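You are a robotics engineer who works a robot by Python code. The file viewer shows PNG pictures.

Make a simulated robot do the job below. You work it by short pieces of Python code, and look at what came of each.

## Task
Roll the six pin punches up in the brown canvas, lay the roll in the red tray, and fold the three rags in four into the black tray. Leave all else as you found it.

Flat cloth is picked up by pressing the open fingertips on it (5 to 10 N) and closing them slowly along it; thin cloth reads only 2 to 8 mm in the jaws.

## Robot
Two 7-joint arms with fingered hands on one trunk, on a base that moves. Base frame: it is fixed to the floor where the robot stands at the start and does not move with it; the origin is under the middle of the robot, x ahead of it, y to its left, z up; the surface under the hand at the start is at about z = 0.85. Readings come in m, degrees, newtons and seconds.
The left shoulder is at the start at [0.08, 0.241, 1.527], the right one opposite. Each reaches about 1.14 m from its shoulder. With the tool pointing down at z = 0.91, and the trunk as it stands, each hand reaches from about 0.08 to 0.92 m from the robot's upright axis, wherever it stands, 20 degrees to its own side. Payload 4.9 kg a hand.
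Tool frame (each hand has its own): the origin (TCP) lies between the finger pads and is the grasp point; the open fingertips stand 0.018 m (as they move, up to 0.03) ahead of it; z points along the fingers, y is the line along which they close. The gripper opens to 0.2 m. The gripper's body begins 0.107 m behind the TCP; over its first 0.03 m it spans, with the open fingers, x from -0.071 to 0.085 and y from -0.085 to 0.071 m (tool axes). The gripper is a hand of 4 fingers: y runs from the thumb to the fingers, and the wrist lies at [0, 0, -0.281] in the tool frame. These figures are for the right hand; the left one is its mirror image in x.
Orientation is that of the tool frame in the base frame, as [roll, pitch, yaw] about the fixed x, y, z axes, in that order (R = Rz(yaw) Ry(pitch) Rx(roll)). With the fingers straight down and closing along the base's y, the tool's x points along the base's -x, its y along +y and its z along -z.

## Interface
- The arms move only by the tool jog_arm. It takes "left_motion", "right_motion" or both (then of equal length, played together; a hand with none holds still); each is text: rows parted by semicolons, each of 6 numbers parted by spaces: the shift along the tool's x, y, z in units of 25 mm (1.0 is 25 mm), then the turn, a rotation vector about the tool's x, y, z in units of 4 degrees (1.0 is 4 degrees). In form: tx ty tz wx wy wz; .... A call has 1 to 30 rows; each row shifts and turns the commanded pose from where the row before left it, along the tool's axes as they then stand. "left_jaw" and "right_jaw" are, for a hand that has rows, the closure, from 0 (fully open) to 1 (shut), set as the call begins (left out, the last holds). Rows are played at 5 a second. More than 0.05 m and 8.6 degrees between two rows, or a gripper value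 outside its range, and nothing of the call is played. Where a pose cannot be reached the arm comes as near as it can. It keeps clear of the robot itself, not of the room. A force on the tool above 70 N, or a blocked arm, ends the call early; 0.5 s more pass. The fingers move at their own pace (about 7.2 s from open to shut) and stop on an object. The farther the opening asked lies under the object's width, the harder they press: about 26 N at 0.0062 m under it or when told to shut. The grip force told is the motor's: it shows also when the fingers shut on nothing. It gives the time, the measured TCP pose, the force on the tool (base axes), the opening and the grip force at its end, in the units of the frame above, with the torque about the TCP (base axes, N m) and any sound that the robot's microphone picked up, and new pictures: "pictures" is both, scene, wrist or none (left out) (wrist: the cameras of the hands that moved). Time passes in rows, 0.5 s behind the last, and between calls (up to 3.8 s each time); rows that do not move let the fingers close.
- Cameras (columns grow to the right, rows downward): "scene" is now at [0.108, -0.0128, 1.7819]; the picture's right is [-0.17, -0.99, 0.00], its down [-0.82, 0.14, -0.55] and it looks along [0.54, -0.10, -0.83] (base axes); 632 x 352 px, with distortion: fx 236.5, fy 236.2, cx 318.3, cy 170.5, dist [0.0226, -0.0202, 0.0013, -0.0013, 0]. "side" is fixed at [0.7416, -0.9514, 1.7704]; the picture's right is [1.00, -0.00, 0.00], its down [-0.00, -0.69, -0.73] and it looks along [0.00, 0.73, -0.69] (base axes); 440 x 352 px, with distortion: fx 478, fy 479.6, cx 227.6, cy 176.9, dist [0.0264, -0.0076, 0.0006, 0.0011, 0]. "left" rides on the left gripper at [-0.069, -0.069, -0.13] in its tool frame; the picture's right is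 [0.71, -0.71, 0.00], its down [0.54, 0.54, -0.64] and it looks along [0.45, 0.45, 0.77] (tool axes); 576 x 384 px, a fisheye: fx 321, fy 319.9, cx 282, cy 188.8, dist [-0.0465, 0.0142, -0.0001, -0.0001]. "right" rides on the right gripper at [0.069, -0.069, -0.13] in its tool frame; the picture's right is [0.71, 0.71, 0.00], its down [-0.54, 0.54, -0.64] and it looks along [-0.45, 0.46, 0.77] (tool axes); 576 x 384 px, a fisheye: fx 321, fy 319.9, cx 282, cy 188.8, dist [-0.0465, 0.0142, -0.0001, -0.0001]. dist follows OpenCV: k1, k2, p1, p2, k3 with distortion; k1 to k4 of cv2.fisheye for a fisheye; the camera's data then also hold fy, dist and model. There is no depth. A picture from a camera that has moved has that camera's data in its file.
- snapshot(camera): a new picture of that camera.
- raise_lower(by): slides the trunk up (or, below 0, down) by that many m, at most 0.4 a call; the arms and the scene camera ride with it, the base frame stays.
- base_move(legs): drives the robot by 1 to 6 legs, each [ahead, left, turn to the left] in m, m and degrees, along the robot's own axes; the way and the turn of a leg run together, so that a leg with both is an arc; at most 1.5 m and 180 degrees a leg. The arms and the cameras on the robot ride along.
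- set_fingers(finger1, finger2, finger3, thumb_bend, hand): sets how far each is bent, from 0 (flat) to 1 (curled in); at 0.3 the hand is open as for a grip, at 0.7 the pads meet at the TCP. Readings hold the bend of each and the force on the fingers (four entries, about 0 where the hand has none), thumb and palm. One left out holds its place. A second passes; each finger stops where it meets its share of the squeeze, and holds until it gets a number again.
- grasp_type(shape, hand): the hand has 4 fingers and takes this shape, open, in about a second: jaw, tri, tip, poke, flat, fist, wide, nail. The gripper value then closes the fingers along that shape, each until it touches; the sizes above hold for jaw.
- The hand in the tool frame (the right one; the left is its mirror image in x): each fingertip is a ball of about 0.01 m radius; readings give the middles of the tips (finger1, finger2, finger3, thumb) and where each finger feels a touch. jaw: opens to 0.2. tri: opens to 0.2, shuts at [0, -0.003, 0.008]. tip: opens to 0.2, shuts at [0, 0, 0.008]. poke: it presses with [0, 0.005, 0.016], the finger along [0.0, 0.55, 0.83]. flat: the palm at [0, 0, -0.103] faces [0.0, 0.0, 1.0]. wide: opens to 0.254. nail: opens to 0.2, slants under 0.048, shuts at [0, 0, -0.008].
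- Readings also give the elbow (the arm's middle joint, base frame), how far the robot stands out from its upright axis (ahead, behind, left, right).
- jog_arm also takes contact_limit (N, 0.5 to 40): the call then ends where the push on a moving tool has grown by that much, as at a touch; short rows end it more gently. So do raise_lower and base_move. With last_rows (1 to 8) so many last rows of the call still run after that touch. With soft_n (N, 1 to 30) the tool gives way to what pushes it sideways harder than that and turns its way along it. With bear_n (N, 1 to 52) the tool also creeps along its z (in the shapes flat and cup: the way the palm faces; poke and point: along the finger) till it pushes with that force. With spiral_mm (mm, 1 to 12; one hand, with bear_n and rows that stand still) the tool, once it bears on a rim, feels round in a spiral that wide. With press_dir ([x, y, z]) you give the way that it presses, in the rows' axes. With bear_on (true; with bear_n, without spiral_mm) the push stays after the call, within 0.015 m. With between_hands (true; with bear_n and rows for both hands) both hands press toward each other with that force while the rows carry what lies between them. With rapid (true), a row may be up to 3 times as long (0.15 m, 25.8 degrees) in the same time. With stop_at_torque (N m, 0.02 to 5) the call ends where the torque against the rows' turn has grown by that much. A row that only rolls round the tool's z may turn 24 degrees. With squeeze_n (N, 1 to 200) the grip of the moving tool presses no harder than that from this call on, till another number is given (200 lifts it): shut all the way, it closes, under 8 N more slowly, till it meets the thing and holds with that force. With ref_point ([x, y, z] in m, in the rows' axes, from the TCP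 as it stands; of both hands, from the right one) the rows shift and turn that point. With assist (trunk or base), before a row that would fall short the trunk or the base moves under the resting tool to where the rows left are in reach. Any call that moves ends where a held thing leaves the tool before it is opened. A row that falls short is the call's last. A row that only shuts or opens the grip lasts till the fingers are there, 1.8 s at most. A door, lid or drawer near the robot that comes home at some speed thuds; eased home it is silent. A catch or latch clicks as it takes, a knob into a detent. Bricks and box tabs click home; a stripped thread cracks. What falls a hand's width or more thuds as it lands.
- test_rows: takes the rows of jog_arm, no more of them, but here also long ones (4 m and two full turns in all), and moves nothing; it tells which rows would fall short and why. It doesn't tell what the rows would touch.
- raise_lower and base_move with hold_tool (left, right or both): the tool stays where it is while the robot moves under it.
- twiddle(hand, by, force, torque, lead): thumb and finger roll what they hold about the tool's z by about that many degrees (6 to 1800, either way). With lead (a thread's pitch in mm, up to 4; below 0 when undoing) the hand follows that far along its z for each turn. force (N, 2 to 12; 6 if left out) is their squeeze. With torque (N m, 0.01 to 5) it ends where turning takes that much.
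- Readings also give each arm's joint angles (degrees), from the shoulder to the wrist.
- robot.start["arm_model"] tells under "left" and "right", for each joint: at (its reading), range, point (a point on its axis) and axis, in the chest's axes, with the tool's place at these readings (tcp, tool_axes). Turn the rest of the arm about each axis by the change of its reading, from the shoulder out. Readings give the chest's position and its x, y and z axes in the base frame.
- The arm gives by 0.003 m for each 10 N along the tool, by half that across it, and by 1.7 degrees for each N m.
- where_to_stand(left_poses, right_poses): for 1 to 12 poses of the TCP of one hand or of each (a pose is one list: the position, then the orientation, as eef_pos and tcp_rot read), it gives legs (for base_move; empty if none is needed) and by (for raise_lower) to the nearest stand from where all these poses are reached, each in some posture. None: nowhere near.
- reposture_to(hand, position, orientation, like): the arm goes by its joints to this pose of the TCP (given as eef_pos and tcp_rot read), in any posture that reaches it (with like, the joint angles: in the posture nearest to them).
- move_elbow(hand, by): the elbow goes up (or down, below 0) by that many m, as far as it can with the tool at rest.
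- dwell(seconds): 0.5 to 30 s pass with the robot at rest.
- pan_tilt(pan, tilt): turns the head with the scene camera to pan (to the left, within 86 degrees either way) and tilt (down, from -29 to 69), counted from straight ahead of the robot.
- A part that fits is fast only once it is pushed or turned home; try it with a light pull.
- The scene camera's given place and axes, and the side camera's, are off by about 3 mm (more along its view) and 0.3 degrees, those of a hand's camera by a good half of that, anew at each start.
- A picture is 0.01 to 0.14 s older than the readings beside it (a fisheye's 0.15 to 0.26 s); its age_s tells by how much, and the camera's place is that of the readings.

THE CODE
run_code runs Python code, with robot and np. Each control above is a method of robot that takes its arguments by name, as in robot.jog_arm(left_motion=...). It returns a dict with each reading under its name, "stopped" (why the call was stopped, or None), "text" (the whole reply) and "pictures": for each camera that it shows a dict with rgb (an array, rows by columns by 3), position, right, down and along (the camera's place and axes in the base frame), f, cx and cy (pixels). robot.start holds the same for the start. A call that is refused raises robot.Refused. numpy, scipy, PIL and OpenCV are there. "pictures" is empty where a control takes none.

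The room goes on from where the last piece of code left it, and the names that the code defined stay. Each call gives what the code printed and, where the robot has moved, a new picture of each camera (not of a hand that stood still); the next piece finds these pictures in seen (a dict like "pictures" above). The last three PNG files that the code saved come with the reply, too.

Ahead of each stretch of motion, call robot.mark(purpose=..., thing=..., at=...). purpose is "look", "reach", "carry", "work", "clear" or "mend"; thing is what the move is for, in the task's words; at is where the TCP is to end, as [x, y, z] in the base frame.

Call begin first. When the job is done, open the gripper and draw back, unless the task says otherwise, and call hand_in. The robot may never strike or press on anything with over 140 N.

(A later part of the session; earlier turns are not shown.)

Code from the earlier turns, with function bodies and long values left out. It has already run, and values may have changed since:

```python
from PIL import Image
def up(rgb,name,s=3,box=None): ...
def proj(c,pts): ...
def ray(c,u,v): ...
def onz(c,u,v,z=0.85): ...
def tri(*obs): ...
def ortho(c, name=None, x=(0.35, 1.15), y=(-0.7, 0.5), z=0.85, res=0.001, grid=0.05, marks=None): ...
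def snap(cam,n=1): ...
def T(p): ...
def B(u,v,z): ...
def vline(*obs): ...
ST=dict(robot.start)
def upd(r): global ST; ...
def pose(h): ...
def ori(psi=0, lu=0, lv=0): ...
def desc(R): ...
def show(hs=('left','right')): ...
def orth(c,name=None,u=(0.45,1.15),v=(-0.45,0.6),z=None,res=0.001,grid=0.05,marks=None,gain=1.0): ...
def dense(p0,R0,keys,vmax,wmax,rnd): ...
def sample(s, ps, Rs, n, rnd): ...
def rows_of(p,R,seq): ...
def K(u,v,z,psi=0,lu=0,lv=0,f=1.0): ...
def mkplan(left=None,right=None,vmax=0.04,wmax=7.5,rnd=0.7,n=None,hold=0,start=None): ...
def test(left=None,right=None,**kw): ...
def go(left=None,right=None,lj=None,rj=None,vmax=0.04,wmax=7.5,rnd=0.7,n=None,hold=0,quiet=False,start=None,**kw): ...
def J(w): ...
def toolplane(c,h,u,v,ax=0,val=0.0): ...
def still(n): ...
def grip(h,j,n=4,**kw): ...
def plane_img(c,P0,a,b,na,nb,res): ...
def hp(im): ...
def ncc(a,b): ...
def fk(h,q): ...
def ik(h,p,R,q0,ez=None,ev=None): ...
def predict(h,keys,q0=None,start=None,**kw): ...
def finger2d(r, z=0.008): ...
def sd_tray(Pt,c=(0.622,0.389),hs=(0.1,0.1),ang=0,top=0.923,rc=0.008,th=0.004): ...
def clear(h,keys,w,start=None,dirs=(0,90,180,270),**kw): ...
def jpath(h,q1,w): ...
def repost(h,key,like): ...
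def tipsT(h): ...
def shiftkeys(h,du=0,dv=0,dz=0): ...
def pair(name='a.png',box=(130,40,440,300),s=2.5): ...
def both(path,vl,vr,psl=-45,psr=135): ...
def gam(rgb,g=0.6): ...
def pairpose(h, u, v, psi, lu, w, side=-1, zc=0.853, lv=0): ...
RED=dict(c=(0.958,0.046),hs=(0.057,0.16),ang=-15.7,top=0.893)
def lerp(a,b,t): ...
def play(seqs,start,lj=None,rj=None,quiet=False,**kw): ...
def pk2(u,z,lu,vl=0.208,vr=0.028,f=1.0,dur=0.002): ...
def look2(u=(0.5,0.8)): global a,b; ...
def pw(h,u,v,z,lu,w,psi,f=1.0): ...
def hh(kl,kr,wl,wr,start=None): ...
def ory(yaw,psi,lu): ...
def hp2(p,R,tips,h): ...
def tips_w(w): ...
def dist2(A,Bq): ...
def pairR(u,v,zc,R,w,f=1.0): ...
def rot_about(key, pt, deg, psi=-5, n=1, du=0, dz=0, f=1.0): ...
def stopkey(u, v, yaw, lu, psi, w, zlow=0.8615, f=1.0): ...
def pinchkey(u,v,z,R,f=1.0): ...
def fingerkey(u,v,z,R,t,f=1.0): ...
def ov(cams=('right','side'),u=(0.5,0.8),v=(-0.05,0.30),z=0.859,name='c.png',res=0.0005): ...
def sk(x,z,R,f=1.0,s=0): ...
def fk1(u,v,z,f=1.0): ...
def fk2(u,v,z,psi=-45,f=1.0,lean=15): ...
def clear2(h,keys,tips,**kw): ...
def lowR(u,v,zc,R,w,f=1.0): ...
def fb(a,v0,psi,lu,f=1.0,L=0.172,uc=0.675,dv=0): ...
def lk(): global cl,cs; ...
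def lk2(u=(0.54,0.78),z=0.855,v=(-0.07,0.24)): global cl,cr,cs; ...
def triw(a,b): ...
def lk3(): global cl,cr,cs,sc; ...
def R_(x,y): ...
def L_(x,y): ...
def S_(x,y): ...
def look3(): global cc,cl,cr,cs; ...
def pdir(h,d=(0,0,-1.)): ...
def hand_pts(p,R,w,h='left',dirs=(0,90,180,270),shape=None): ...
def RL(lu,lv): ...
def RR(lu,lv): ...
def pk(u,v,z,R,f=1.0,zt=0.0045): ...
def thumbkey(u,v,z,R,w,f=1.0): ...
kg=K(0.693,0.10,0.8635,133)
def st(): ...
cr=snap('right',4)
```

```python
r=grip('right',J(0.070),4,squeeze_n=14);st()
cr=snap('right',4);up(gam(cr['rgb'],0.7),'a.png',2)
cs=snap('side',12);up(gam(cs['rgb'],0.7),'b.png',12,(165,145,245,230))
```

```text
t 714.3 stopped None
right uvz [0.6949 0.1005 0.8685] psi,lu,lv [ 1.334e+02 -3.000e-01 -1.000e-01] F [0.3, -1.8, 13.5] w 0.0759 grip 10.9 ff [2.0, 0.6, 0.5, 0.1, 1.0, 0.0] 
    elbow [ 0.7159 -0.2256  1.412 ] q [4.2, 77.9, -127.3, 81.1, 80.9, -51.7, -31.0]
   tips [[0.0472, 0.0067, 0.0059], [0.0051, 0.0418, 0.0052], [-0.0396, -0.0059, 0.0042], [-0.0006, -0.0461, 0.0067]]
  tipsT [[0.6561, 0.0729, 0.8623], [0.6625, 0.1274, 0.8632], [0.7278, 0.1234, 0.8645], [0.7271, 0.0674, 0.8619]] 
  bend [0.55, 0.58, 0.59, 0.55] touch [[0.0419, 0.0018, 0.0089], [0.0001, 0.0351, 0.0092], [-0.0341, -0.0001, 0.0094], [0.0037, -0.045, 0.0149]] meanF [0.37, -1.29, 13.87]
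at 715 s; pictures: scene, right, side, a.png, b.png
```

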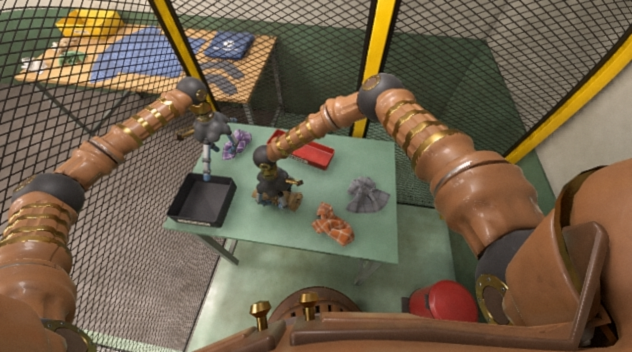

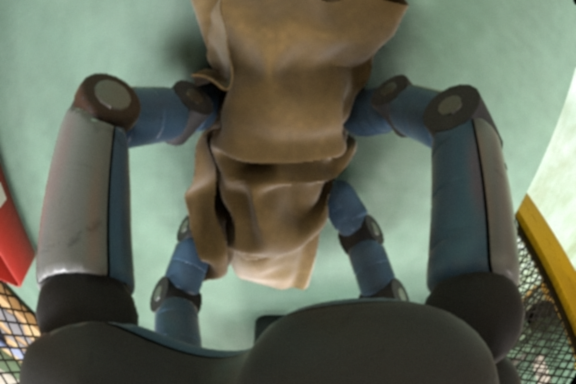

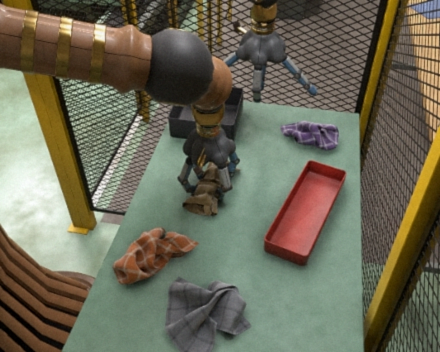

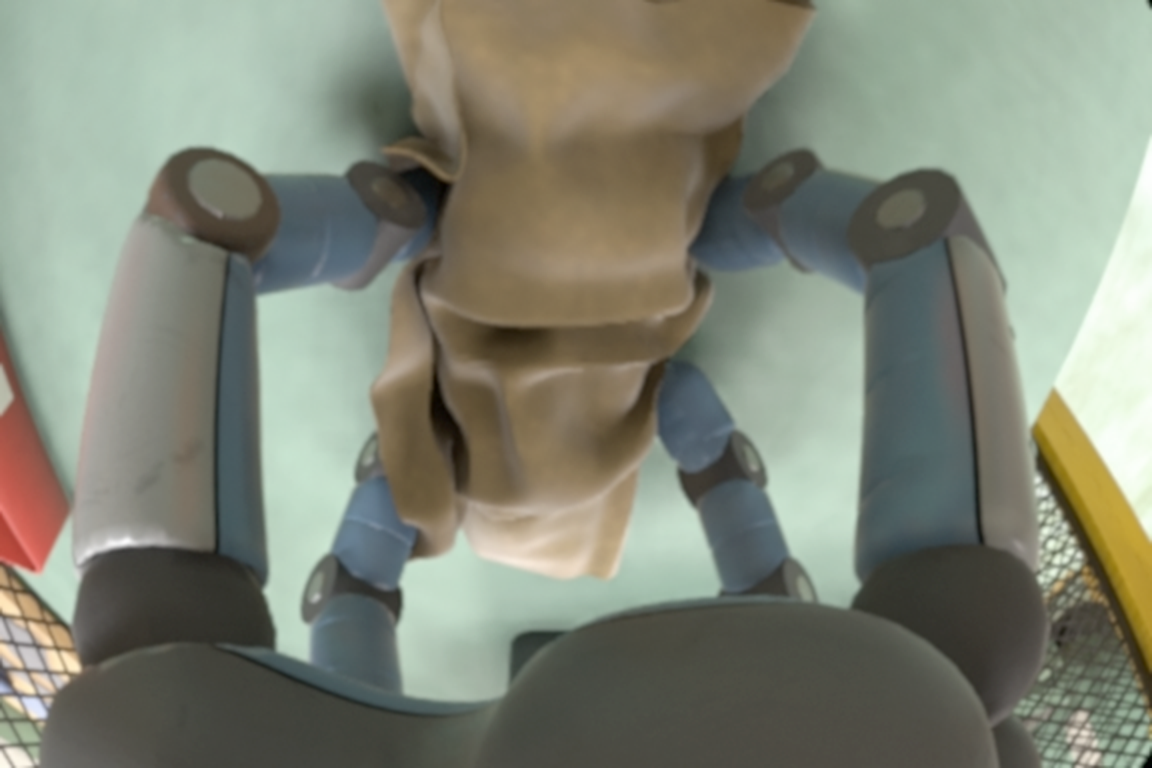

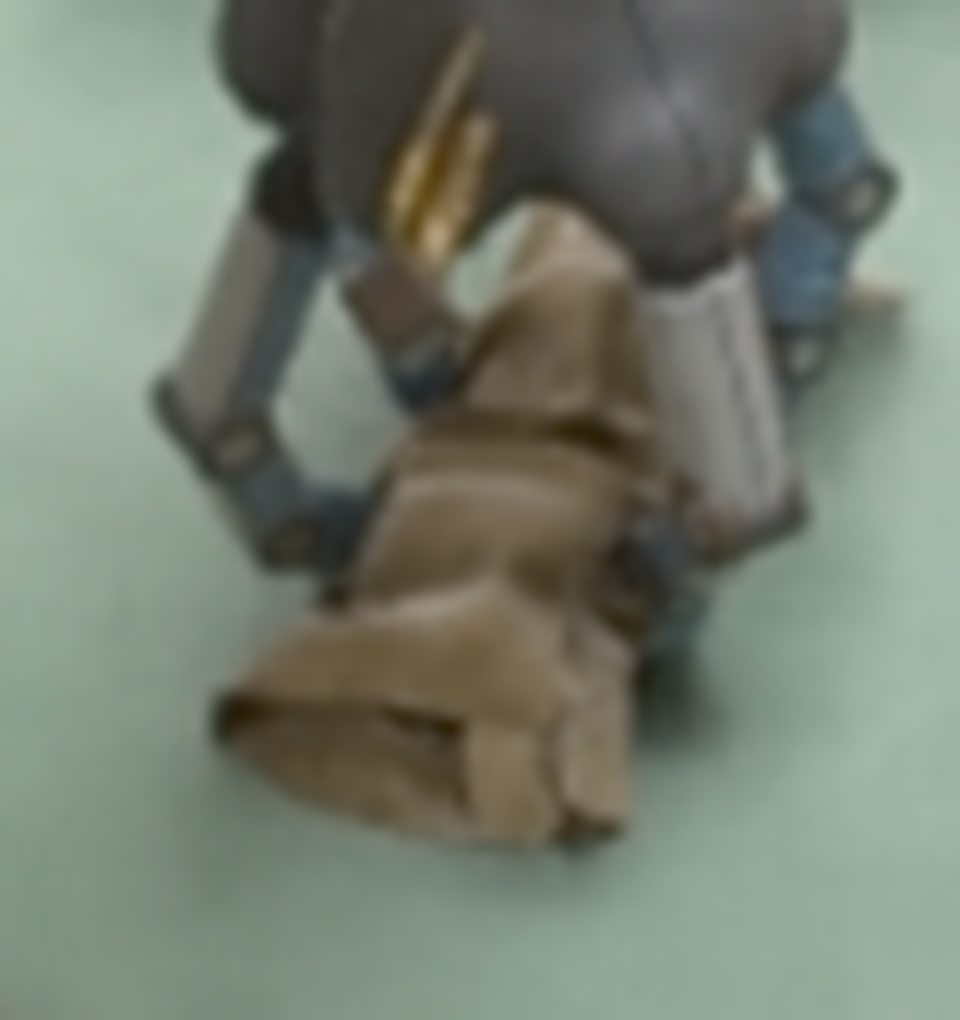

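```python
kg3=K(0.694,0.10,0.8588,133)
r=go(right=[kg3],n=4,hold=3,start={'right':kg[:2]});st()
print(ST['right_fingertips'])
cr=snap('right',4);up(gam(cr['rgb'],0.7),'a.png',2)
```

```text
t 716.7 stopped None
right uvz [0.6956 0.1009 0.8682] psi,lu,lv [ 1.333e+02 -3.000e-01  1.000e-01] F [-1.6, -2.3, 25.4] w 0.0749 grip 14.3 ff [3.6, 0.9, 0.7, 0.1, 5.7, 0.1] 
    elbow [ 0.7152 -0.2217  1.413 ] q [3.6, 78.3, -127.8, 80.7, 81.9, -51.5, -31.2]
    err right [0.0016 0.0009 0.0094] 0.44 rows 7
    ["right joints allow a turn about the tool's z of: [240.0, -140.0]", 'stops so far: 1']
  tipsT [[0.6571, 0.0756, 0.8626], [0.6648, 0.1278, 0.8615], [0.728, 0.1219, 0.8646], [0.7272, 0.0677, 0.861]] 
  bend [0.56, 0.58, 0.6, 0.55] touch [[0.0428, 0.0027, 0.0109], [-0.0001, 0.0349, 0.0097], [-0.0347, -0.0011, 0.0101], [0.0007, -0.0469, 0.016]] meanF [-1.7, -2.19, 25.43]
[[0.0454, 0.008, 0.0055], [0.004, 0.0407, 0.0065], [-0.038, -0.007, 0.0037], [-0.0002, -0.0458, 0.0074]]
at 719 s; pictures: scene, side, a.png
```

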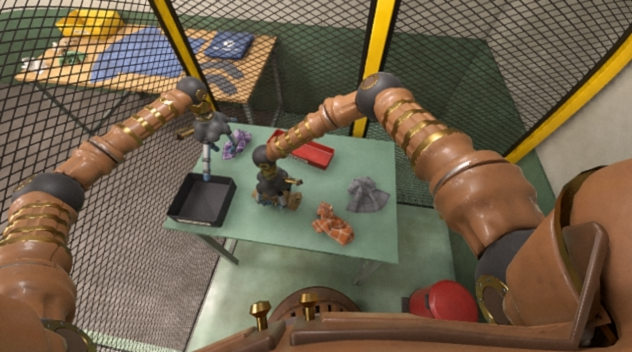

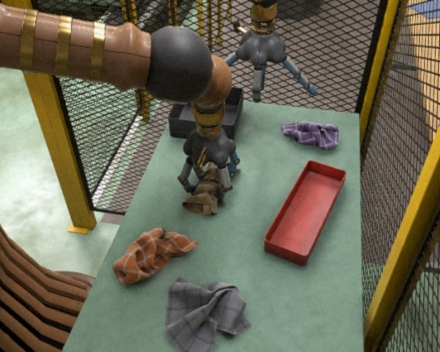

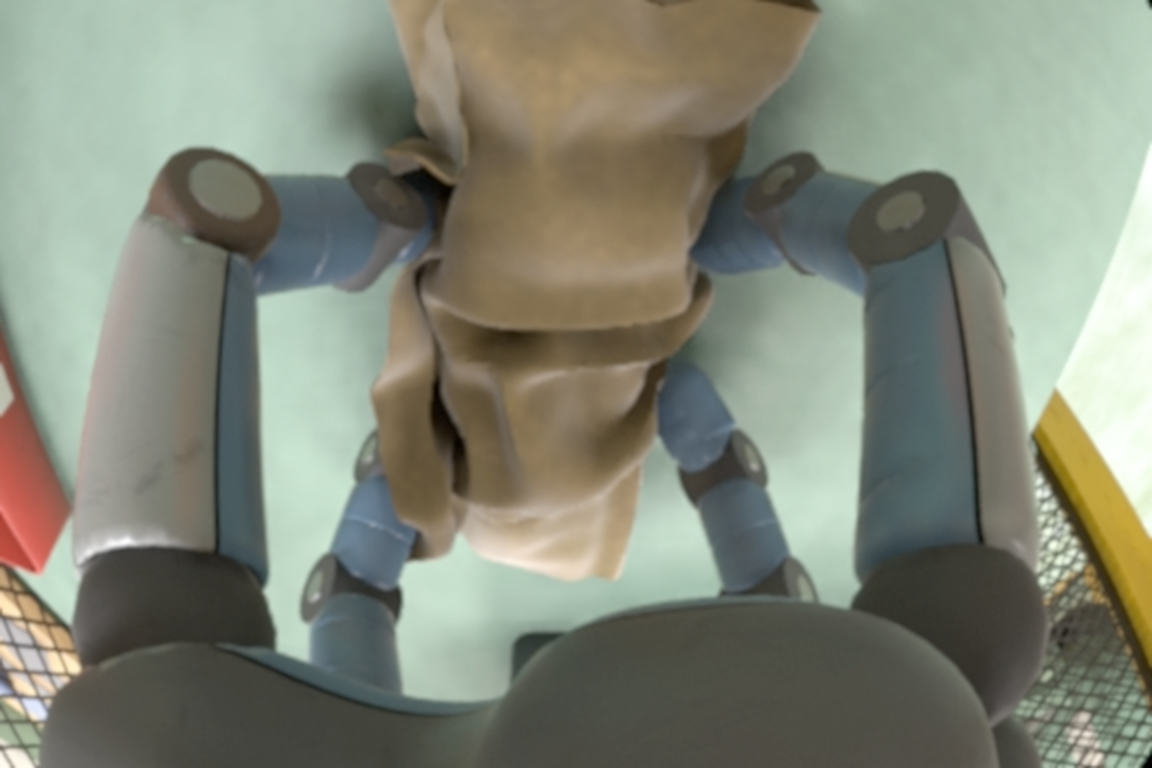

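```python
lk3()
print(ST['text'])
print(T(pose('right')[0]), RED)
```

```text
t: 716.7
left_eef_pos: [0.8339, 0.1738, 1.0309]
left_tcp_rot: [179.9, 0.0, -10.2]
left_wrist_force: [0.4, -1.7, 0.4]
left_mean force: [0.55, -1.62, 0.4]
left_torque: [0.29, 0.14, -0.06]
left_gripper_width: 0.0347
left_finger_force: 0.0
left_shape: tip
left_bend: [0.0, 0.63, 0.0, 0.63]
left_finger forces: [0.0, 0.0, 0.0, 0.0, 0.0, 0.0]
left_fingertips: [[-0.1457, 0.0008, -0.0132], [0.0006, 0.0274, 0.0081], [0.1459, -0.0002, -0.0134], [0.0005, -0.0262, 0.0083]]
left_joint angles: [43.0, 65.3, -88.2, 82.5, 65.2, -88.3, -68.5]
left_elbow: [0.459, 0.357, 1.343]
right_eef_pos: [0.7024, -0.0251, 0.8682]
right_tcp_rot: [-179.7, 0.1, -147.0]
right_wrist_force: [-1.6, -2.3, 25.4]
right_mean force: [-1.7, -2.19, 25.43]
right_torque: [-0.6, -0.34, -0.01]
right_gripper_width: 0.0749
right_finger_force: 14.3
right_shape: jaw
right_bend: [0.56, 0.58, 0.6, 0.55]
right_finger forces: [3.6, 0.9, 0.7, 0.1, 5.7, 0.1]
right_fingertips: [[0.0454, 0.008, 0.0055], [0.004, 0.0407, 0.0065], [-0.038, -0.007, 0.0037], [-0.0002, -0.0458, 0.0074]]
right_touch: [[0.0428, 0.0027, 0.0109], [-0.0001, 0.0349, 0.0097], [-0.0347, -0.0011, 0.0101], [0.0007, -0.0469, 0.016]]
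right_joint angles: [3.6, 78.3, -127.8, 80.7, 81.9, -51.5, -31.2]
right_elbow: [0.664, -0.346, 1.413]
right joints allow a turn about the tool's z of: [240.0, -140.0]
trunk travel left (down, up): [-0.547, 0.293]
robot x, y, heading: [0.122, -0.1845, 7.9]
stands out: [0.91, 0.3, 0.58, 0.32]
chest position: [0.1282, -0.1794, 1.5284]
chest axes: [[0.9909, 0.1347, -0.0036], [-0.1347, 0.9909, -0.0009], [0.0034, 0.0014, 1.0]]
head pan, tilt: [-9.9, 56.3]
stops so far: 1
[0.6956 0.1009 0.8682] {'c': (0.958, 0.046), 'hs': (0.057, 0.16), 'ang': -15.7, 'top': 0.893}
at 725 s; pictures: a.png, b.png, c.png
```

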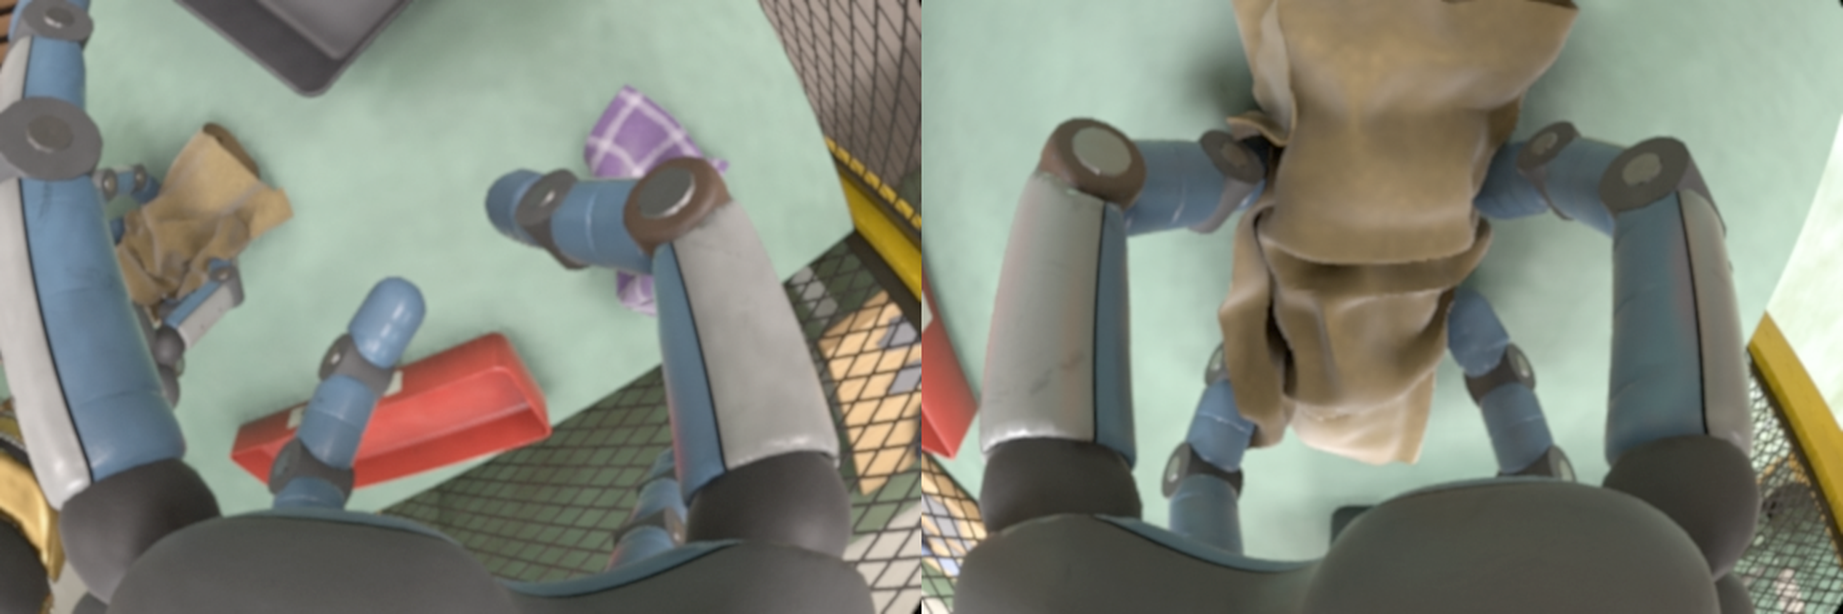

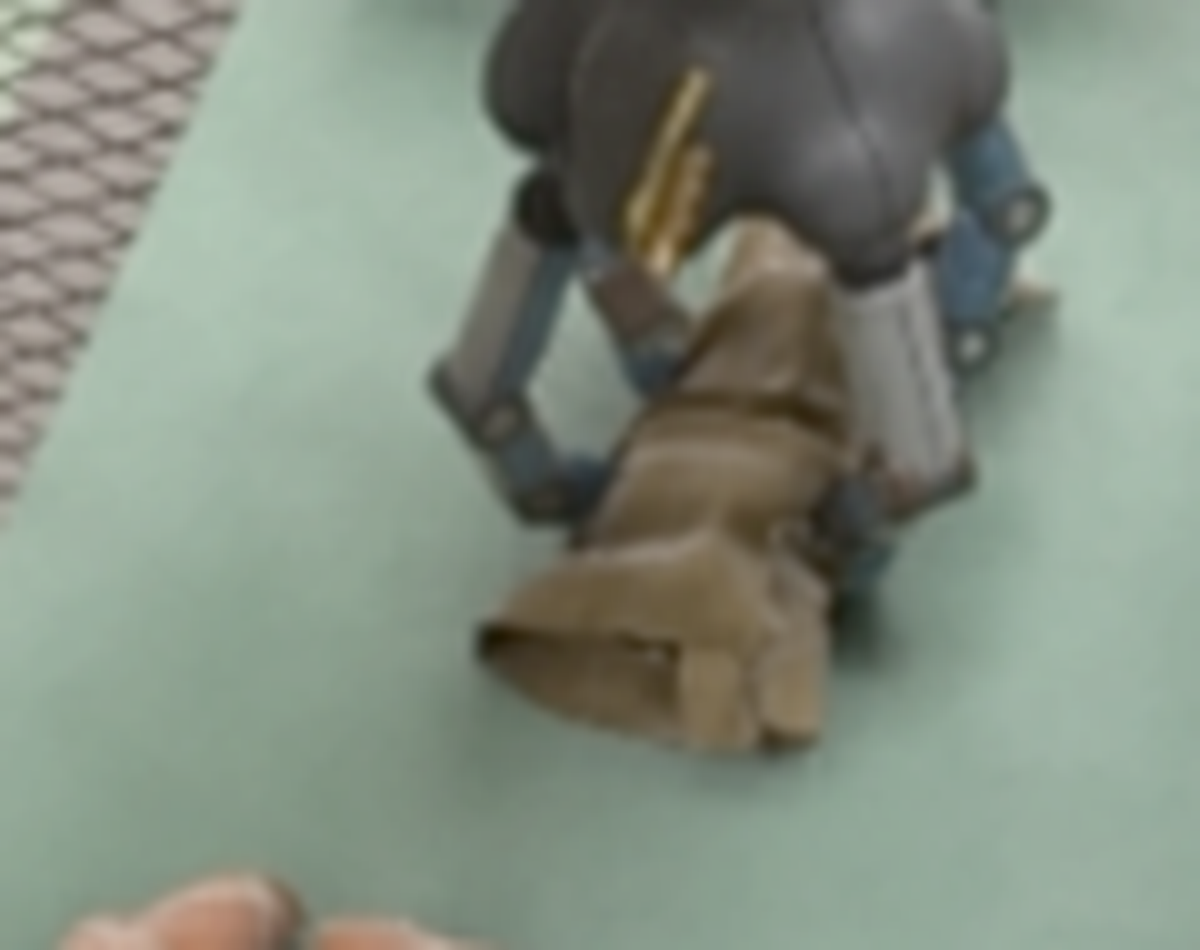

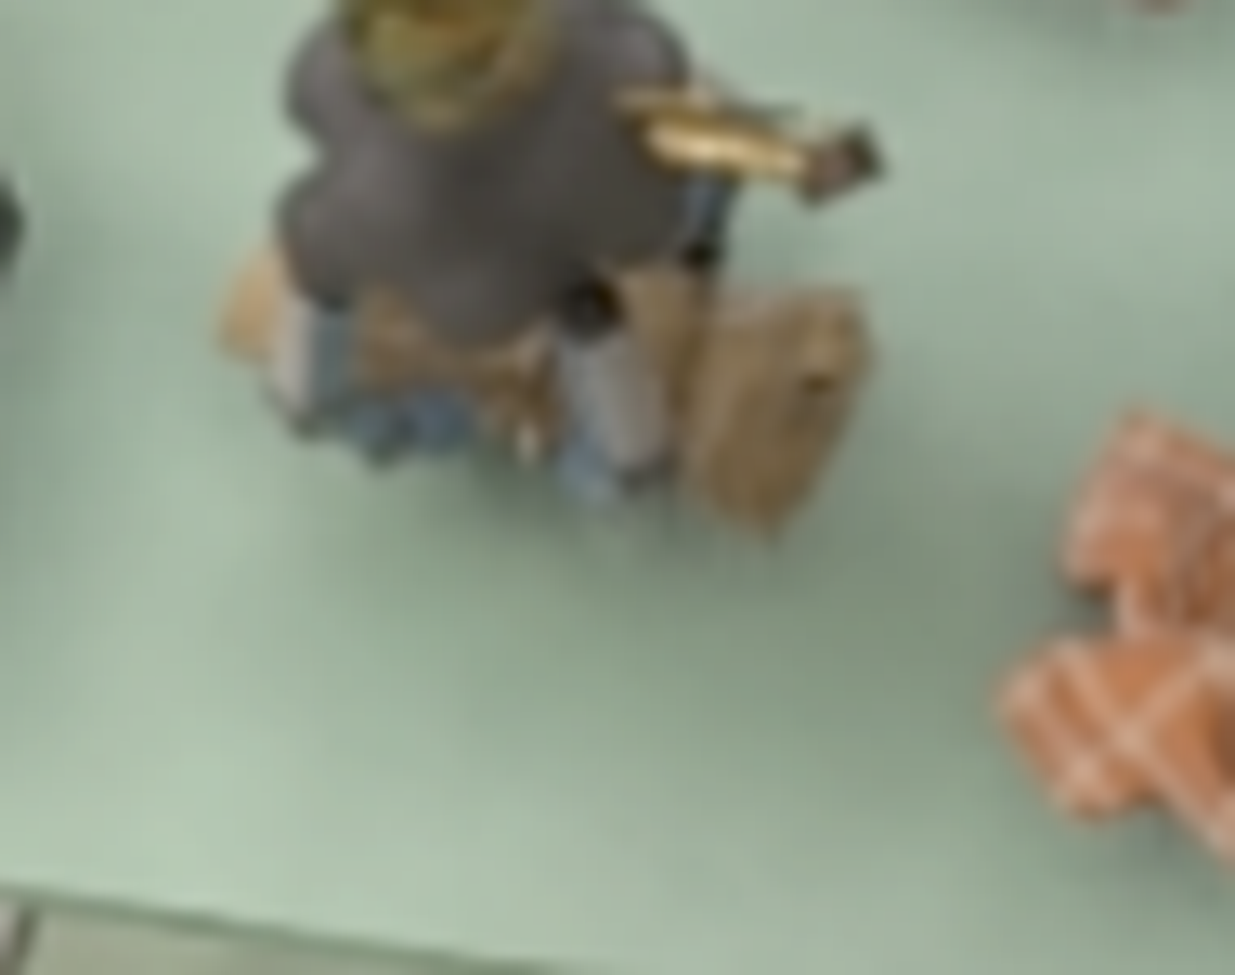

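```python
robot.mark(purpose='reach',thing='the canvas roll',at=[float(x) for x in pose('right')[0]])
r=grip('right',J(0.05),4,squeeze_n=20);st()
print(ST['right_finger forces'],r.get('stopped'))
```

```text
t 725.9 stopped None
right uvz [0.6957 0.1019 0.8676] psi,lu,lv [ 1.334e+02 -1.000e-01 -1.000e-01] F [0.6, -0.2, 22.0] w 0.0604 grip 14.5 ff [1.0, 0.7, 0.1, 0.0, 4.3, 0.0] 
    elbow [ 0.7153 -0.2227  1.413 ] q [3.8, 78.3, -127.7, 80.7, 81.8, -51.2, -31.3]
   tips [[0.0304, 0.0116, 0.0024], [0.0066, 0.0296, 0.004], [-0.0285, -0.0066, 0.0026], [0.0001, -0.0346, 0.0055]]
  tipsT [[0.6656, 0.0895, 0.8651], [0.6706, 0.1189, 0.8636], [0.7209, 0.1167, 0.8651], [0.7194, 0.0767, 0.8621]] 
  bend [0.63, 0.63, 0.65, 0.58] touch [[0.0273, 0.0056, 0.007], [0.0018, 0.0246, 0.0072], None, [0.0018, -0.0356, 0.0166]] meanF [1.02, -0.42, 21.65]
[1.0, 0.7, 0.1, 0.0, 4.3, 0.0] None
at 726 s; pictures: scene, right, side
```

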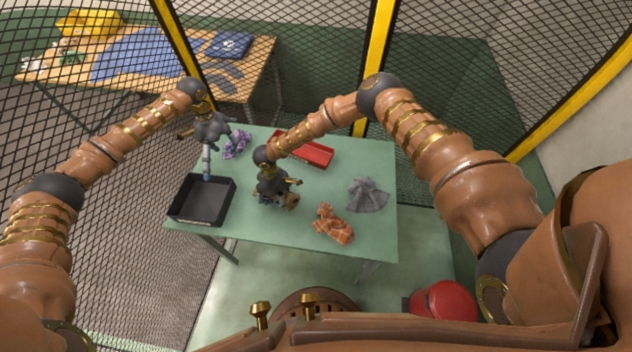

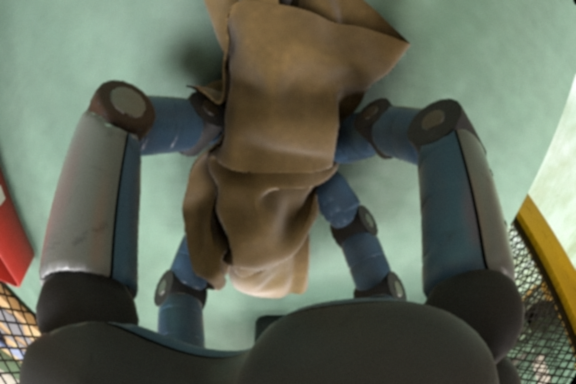

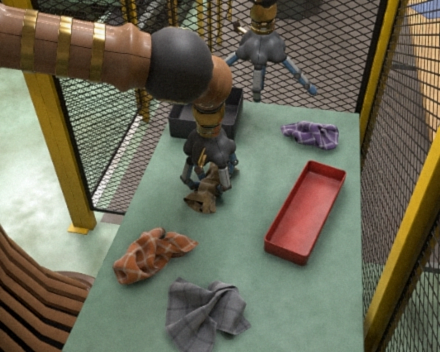

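```python
lk3()
r=upd(robot.dwell(seconds=0.5)) if False else None
st()
```

```text
tipsT [[0.6656, 0.0895, 0.8651], [0.6706, 0.1189, 0.8636], [0.7209, 0.1167, 0.8651], [0.7194, 0.0767, 0.8621]] 
  bend [0.63, 0.63, 0.65, 0.58] touch [[0.0273, 0.0056, 0.007], [0.0018, 0.0246, 0.0072], None, [0.0018, -0.0356, 0.0166]] meanF [1.02, -0.42, 21.65]
at 745 s; pictures: a.png, b.png, c.png
```

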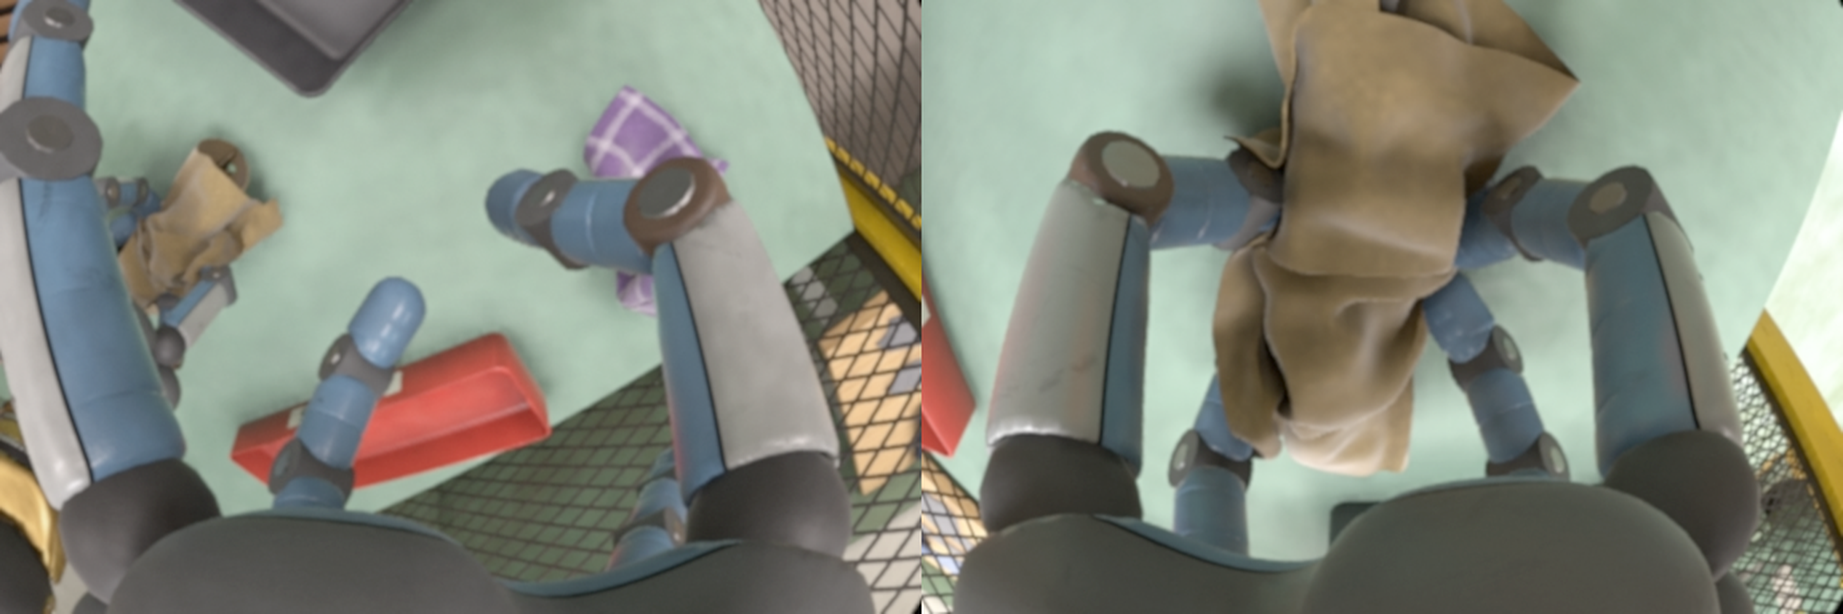

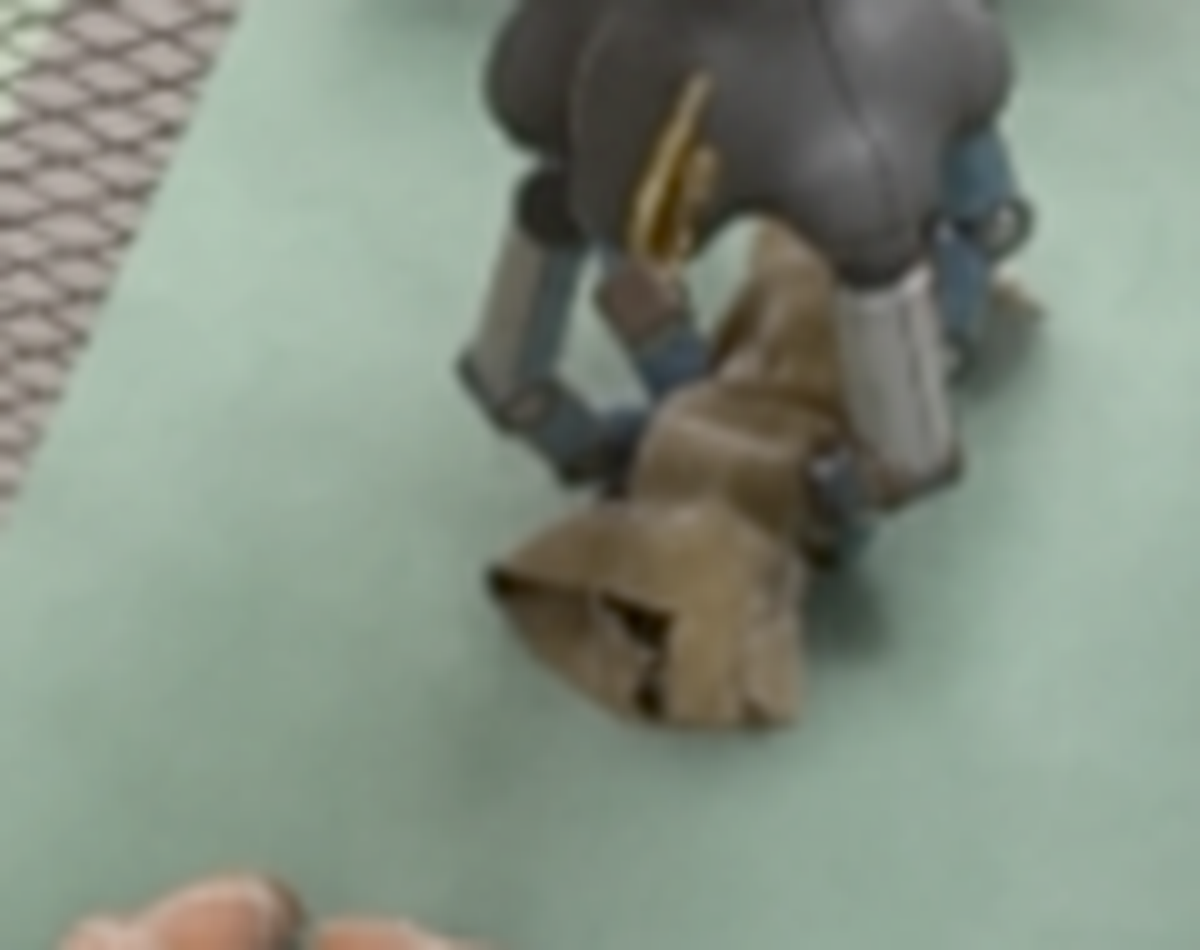

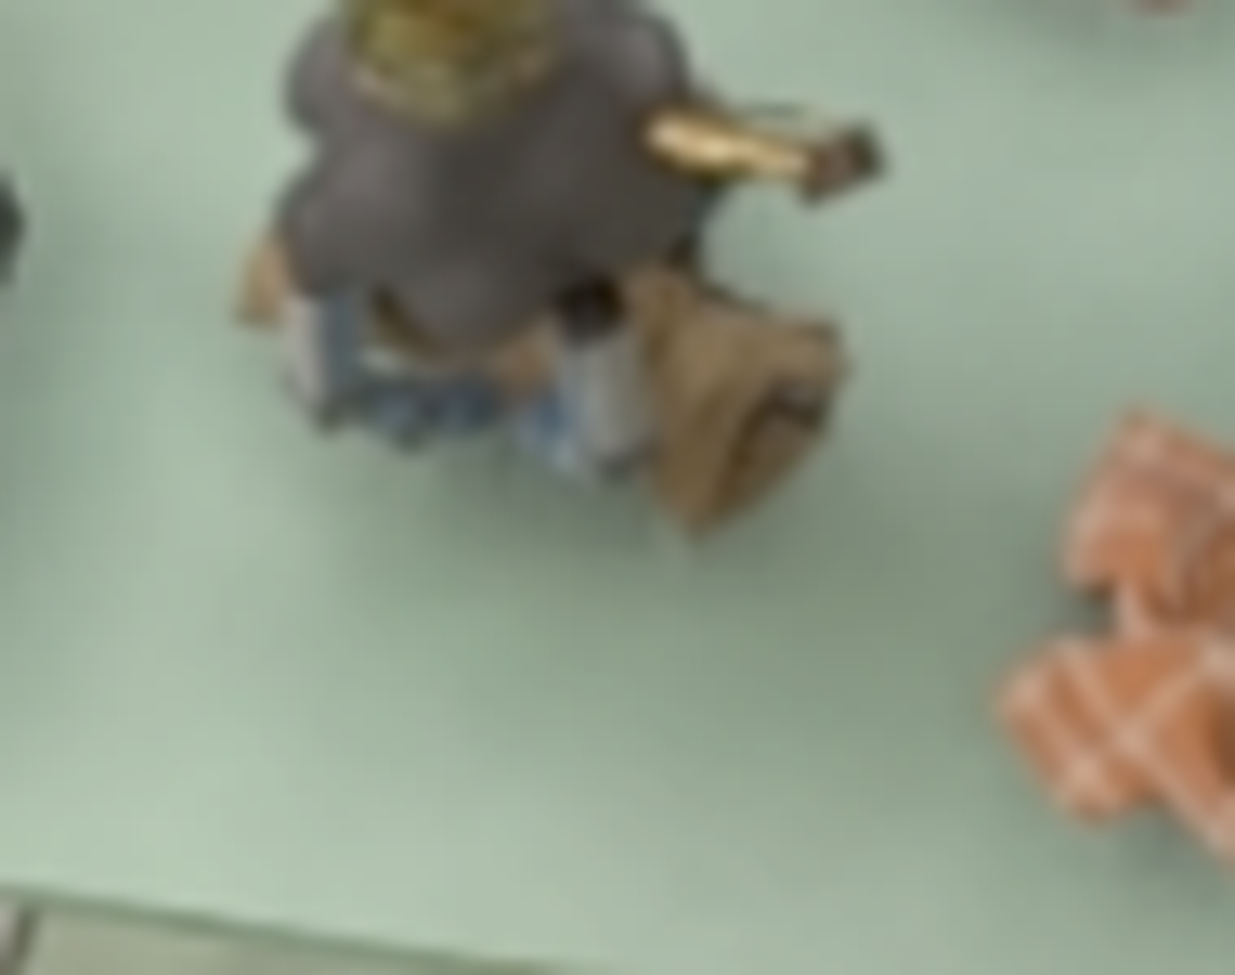

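```python
r=upd(robot.dwell(seconds=0.5));show(('right',));st()
```

```text
t 749.9 stopped None
right uvz [0.6957 0.1024 0.8683] psi,lu,lv [ 1.335e+02 -1.000e-01 -4.000e-01] F [0.2, 1.1, 23.3] w 0.0558 grip 20.7 ff [1.5, 0.9, 0.0, 0.0, 3.0, 0.0] 
    elbow [ 0.7155 -0.2237  1.413 ] q [3.9, 78.3, -127.6, 80.8, 81.9, -51.0, -31.6]
  tipsT [[0.6672, 0.0924, 0.8657], [0.671, 0.1189, 0.8636], [0.7215, 0.1139, 0.8658], [0.7205, 0.0779, 0.8612]] 
  bend [0.64, 0.64, 0.65, 0.59] touch [[0.0243, 0.0077, 0.0072], [0.0031, 0.0222, 0.0086], None, [0.0026, -0.0354, 0.0149]] meanF [0.23, 1.05, 23.34]
at 750 s; pictures: scene, right, side
```

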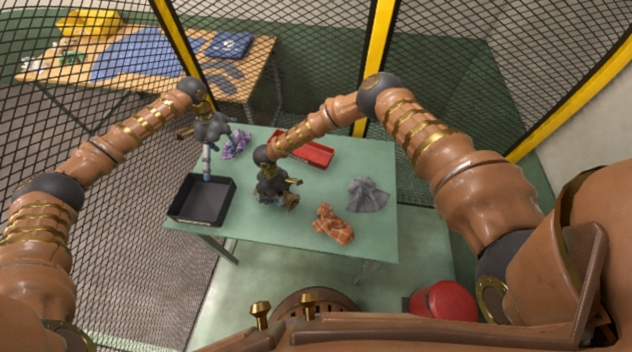

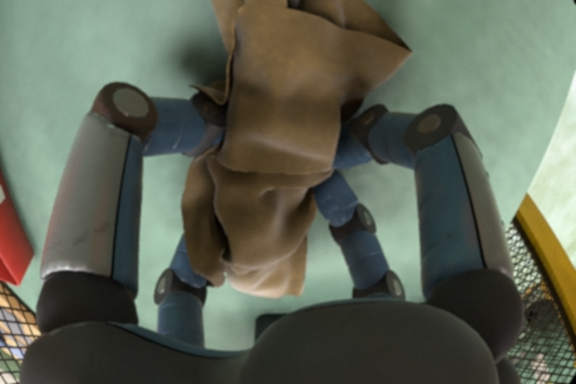

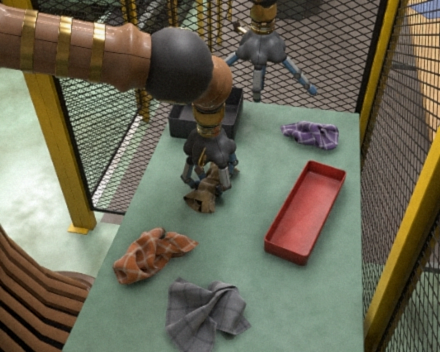

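```python
kl1=K(0.694,0.10,0.878,133)
robot.mark(purpose='carry',thing='the canvas roll',at=[float(x) for x in kl1[0]])
r=go(right=[kl1],rj=1.0,start={'right':kg3[:2]},n=12,hold=3,squeeze_n=21);st()
```

```text
t 754.3 stopped None
right uvz [0.6943 0.1008 0.8804] psi,lu,lv [ 1.332e+02 -0.000e+00 -1.000e-01] F [-0.9, 2.4, 5.2] w 0.0452 grip 4.5 ff [2.8, 1.1, 1.0, 0.0, 0.1, 0.1] 
    elbow [ 0.7194 -0.2281  1.421 ] q [4.6, 79.3, -127.1, 82.7, 81.7, -52.1, -30.5]
    err right [0.0003 0.0008 0.0024] 0.25 rows 15
    ["right joints allow a turn about the tool's z of: [240.0, -140.0]", 'stops so far: 1']
  tipsT [[0.6679, 0.0845, 0.8758], [0.6725, 0.1189, 0.874], [0.7161, 0.1169, 0.875], [0.7131, 0.0807, 0.8727]] 
  bend [0.63, 0.63, 0.64, 0.61] touch [[0.0264, 0.0, 0.0161], [-0.0026, 0.0237, 0.0151], [-0.0212, 0.0014, 0.0081], None] meanF [-0.6, 2.4, 5.34]
at 754 s; pictures: scene, right, side
```

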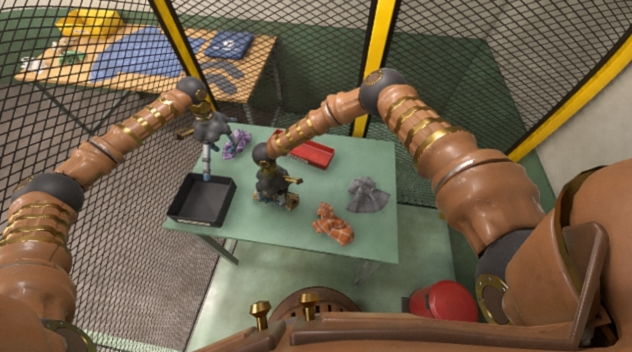

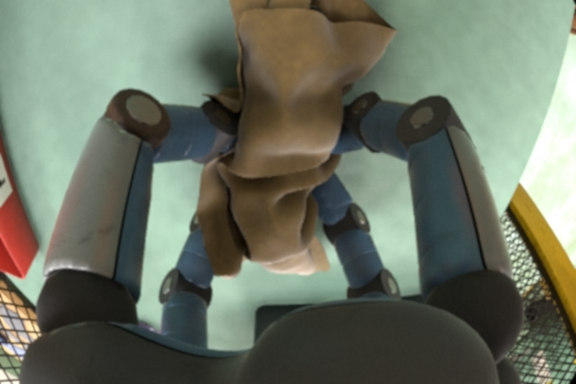

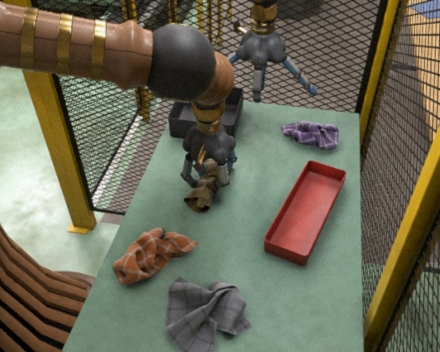

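```python
r=upd(robot.dwell(seconds=0.5));show(('right',));st()
lk3()
```

```text
t 754.8 stopped None
right uvz [0.6943 0.1008 0.8804] psi,lu,lv [ 1.332e+02  1.000e-01 -2.000e-01] F [-0.7, 2.3, 5.2] w 0.0452 grip 5.4 ff [2.8, 1.2, 1.0, 0.0, 0.1, 0.1] 
    elbow [ 0.7194 -0.2281  1.421 ] q [4.6, 79.3, -127.0, 82.7, 81.8, -52.1, -30.6]
  tipsT [[0.6679, 0.0845, 0.8758], [0.6725, 0.1189, 0.8741], [0.7161, 0.1169, 0.875], [0.7131, 0.0807, 0.8726]] 
  bend [0.63, 0.63, 0.64, 0.61] touch [[0.0272, 0.0004, 0.016], [-0.002, 0.024, 0.015], [-0.0206, 0.0014, 0.009], None] meanF [-0.81, 2.35, 5.42]
at 755 s; pictures: scene, side, a.png, b.png, c.png
```

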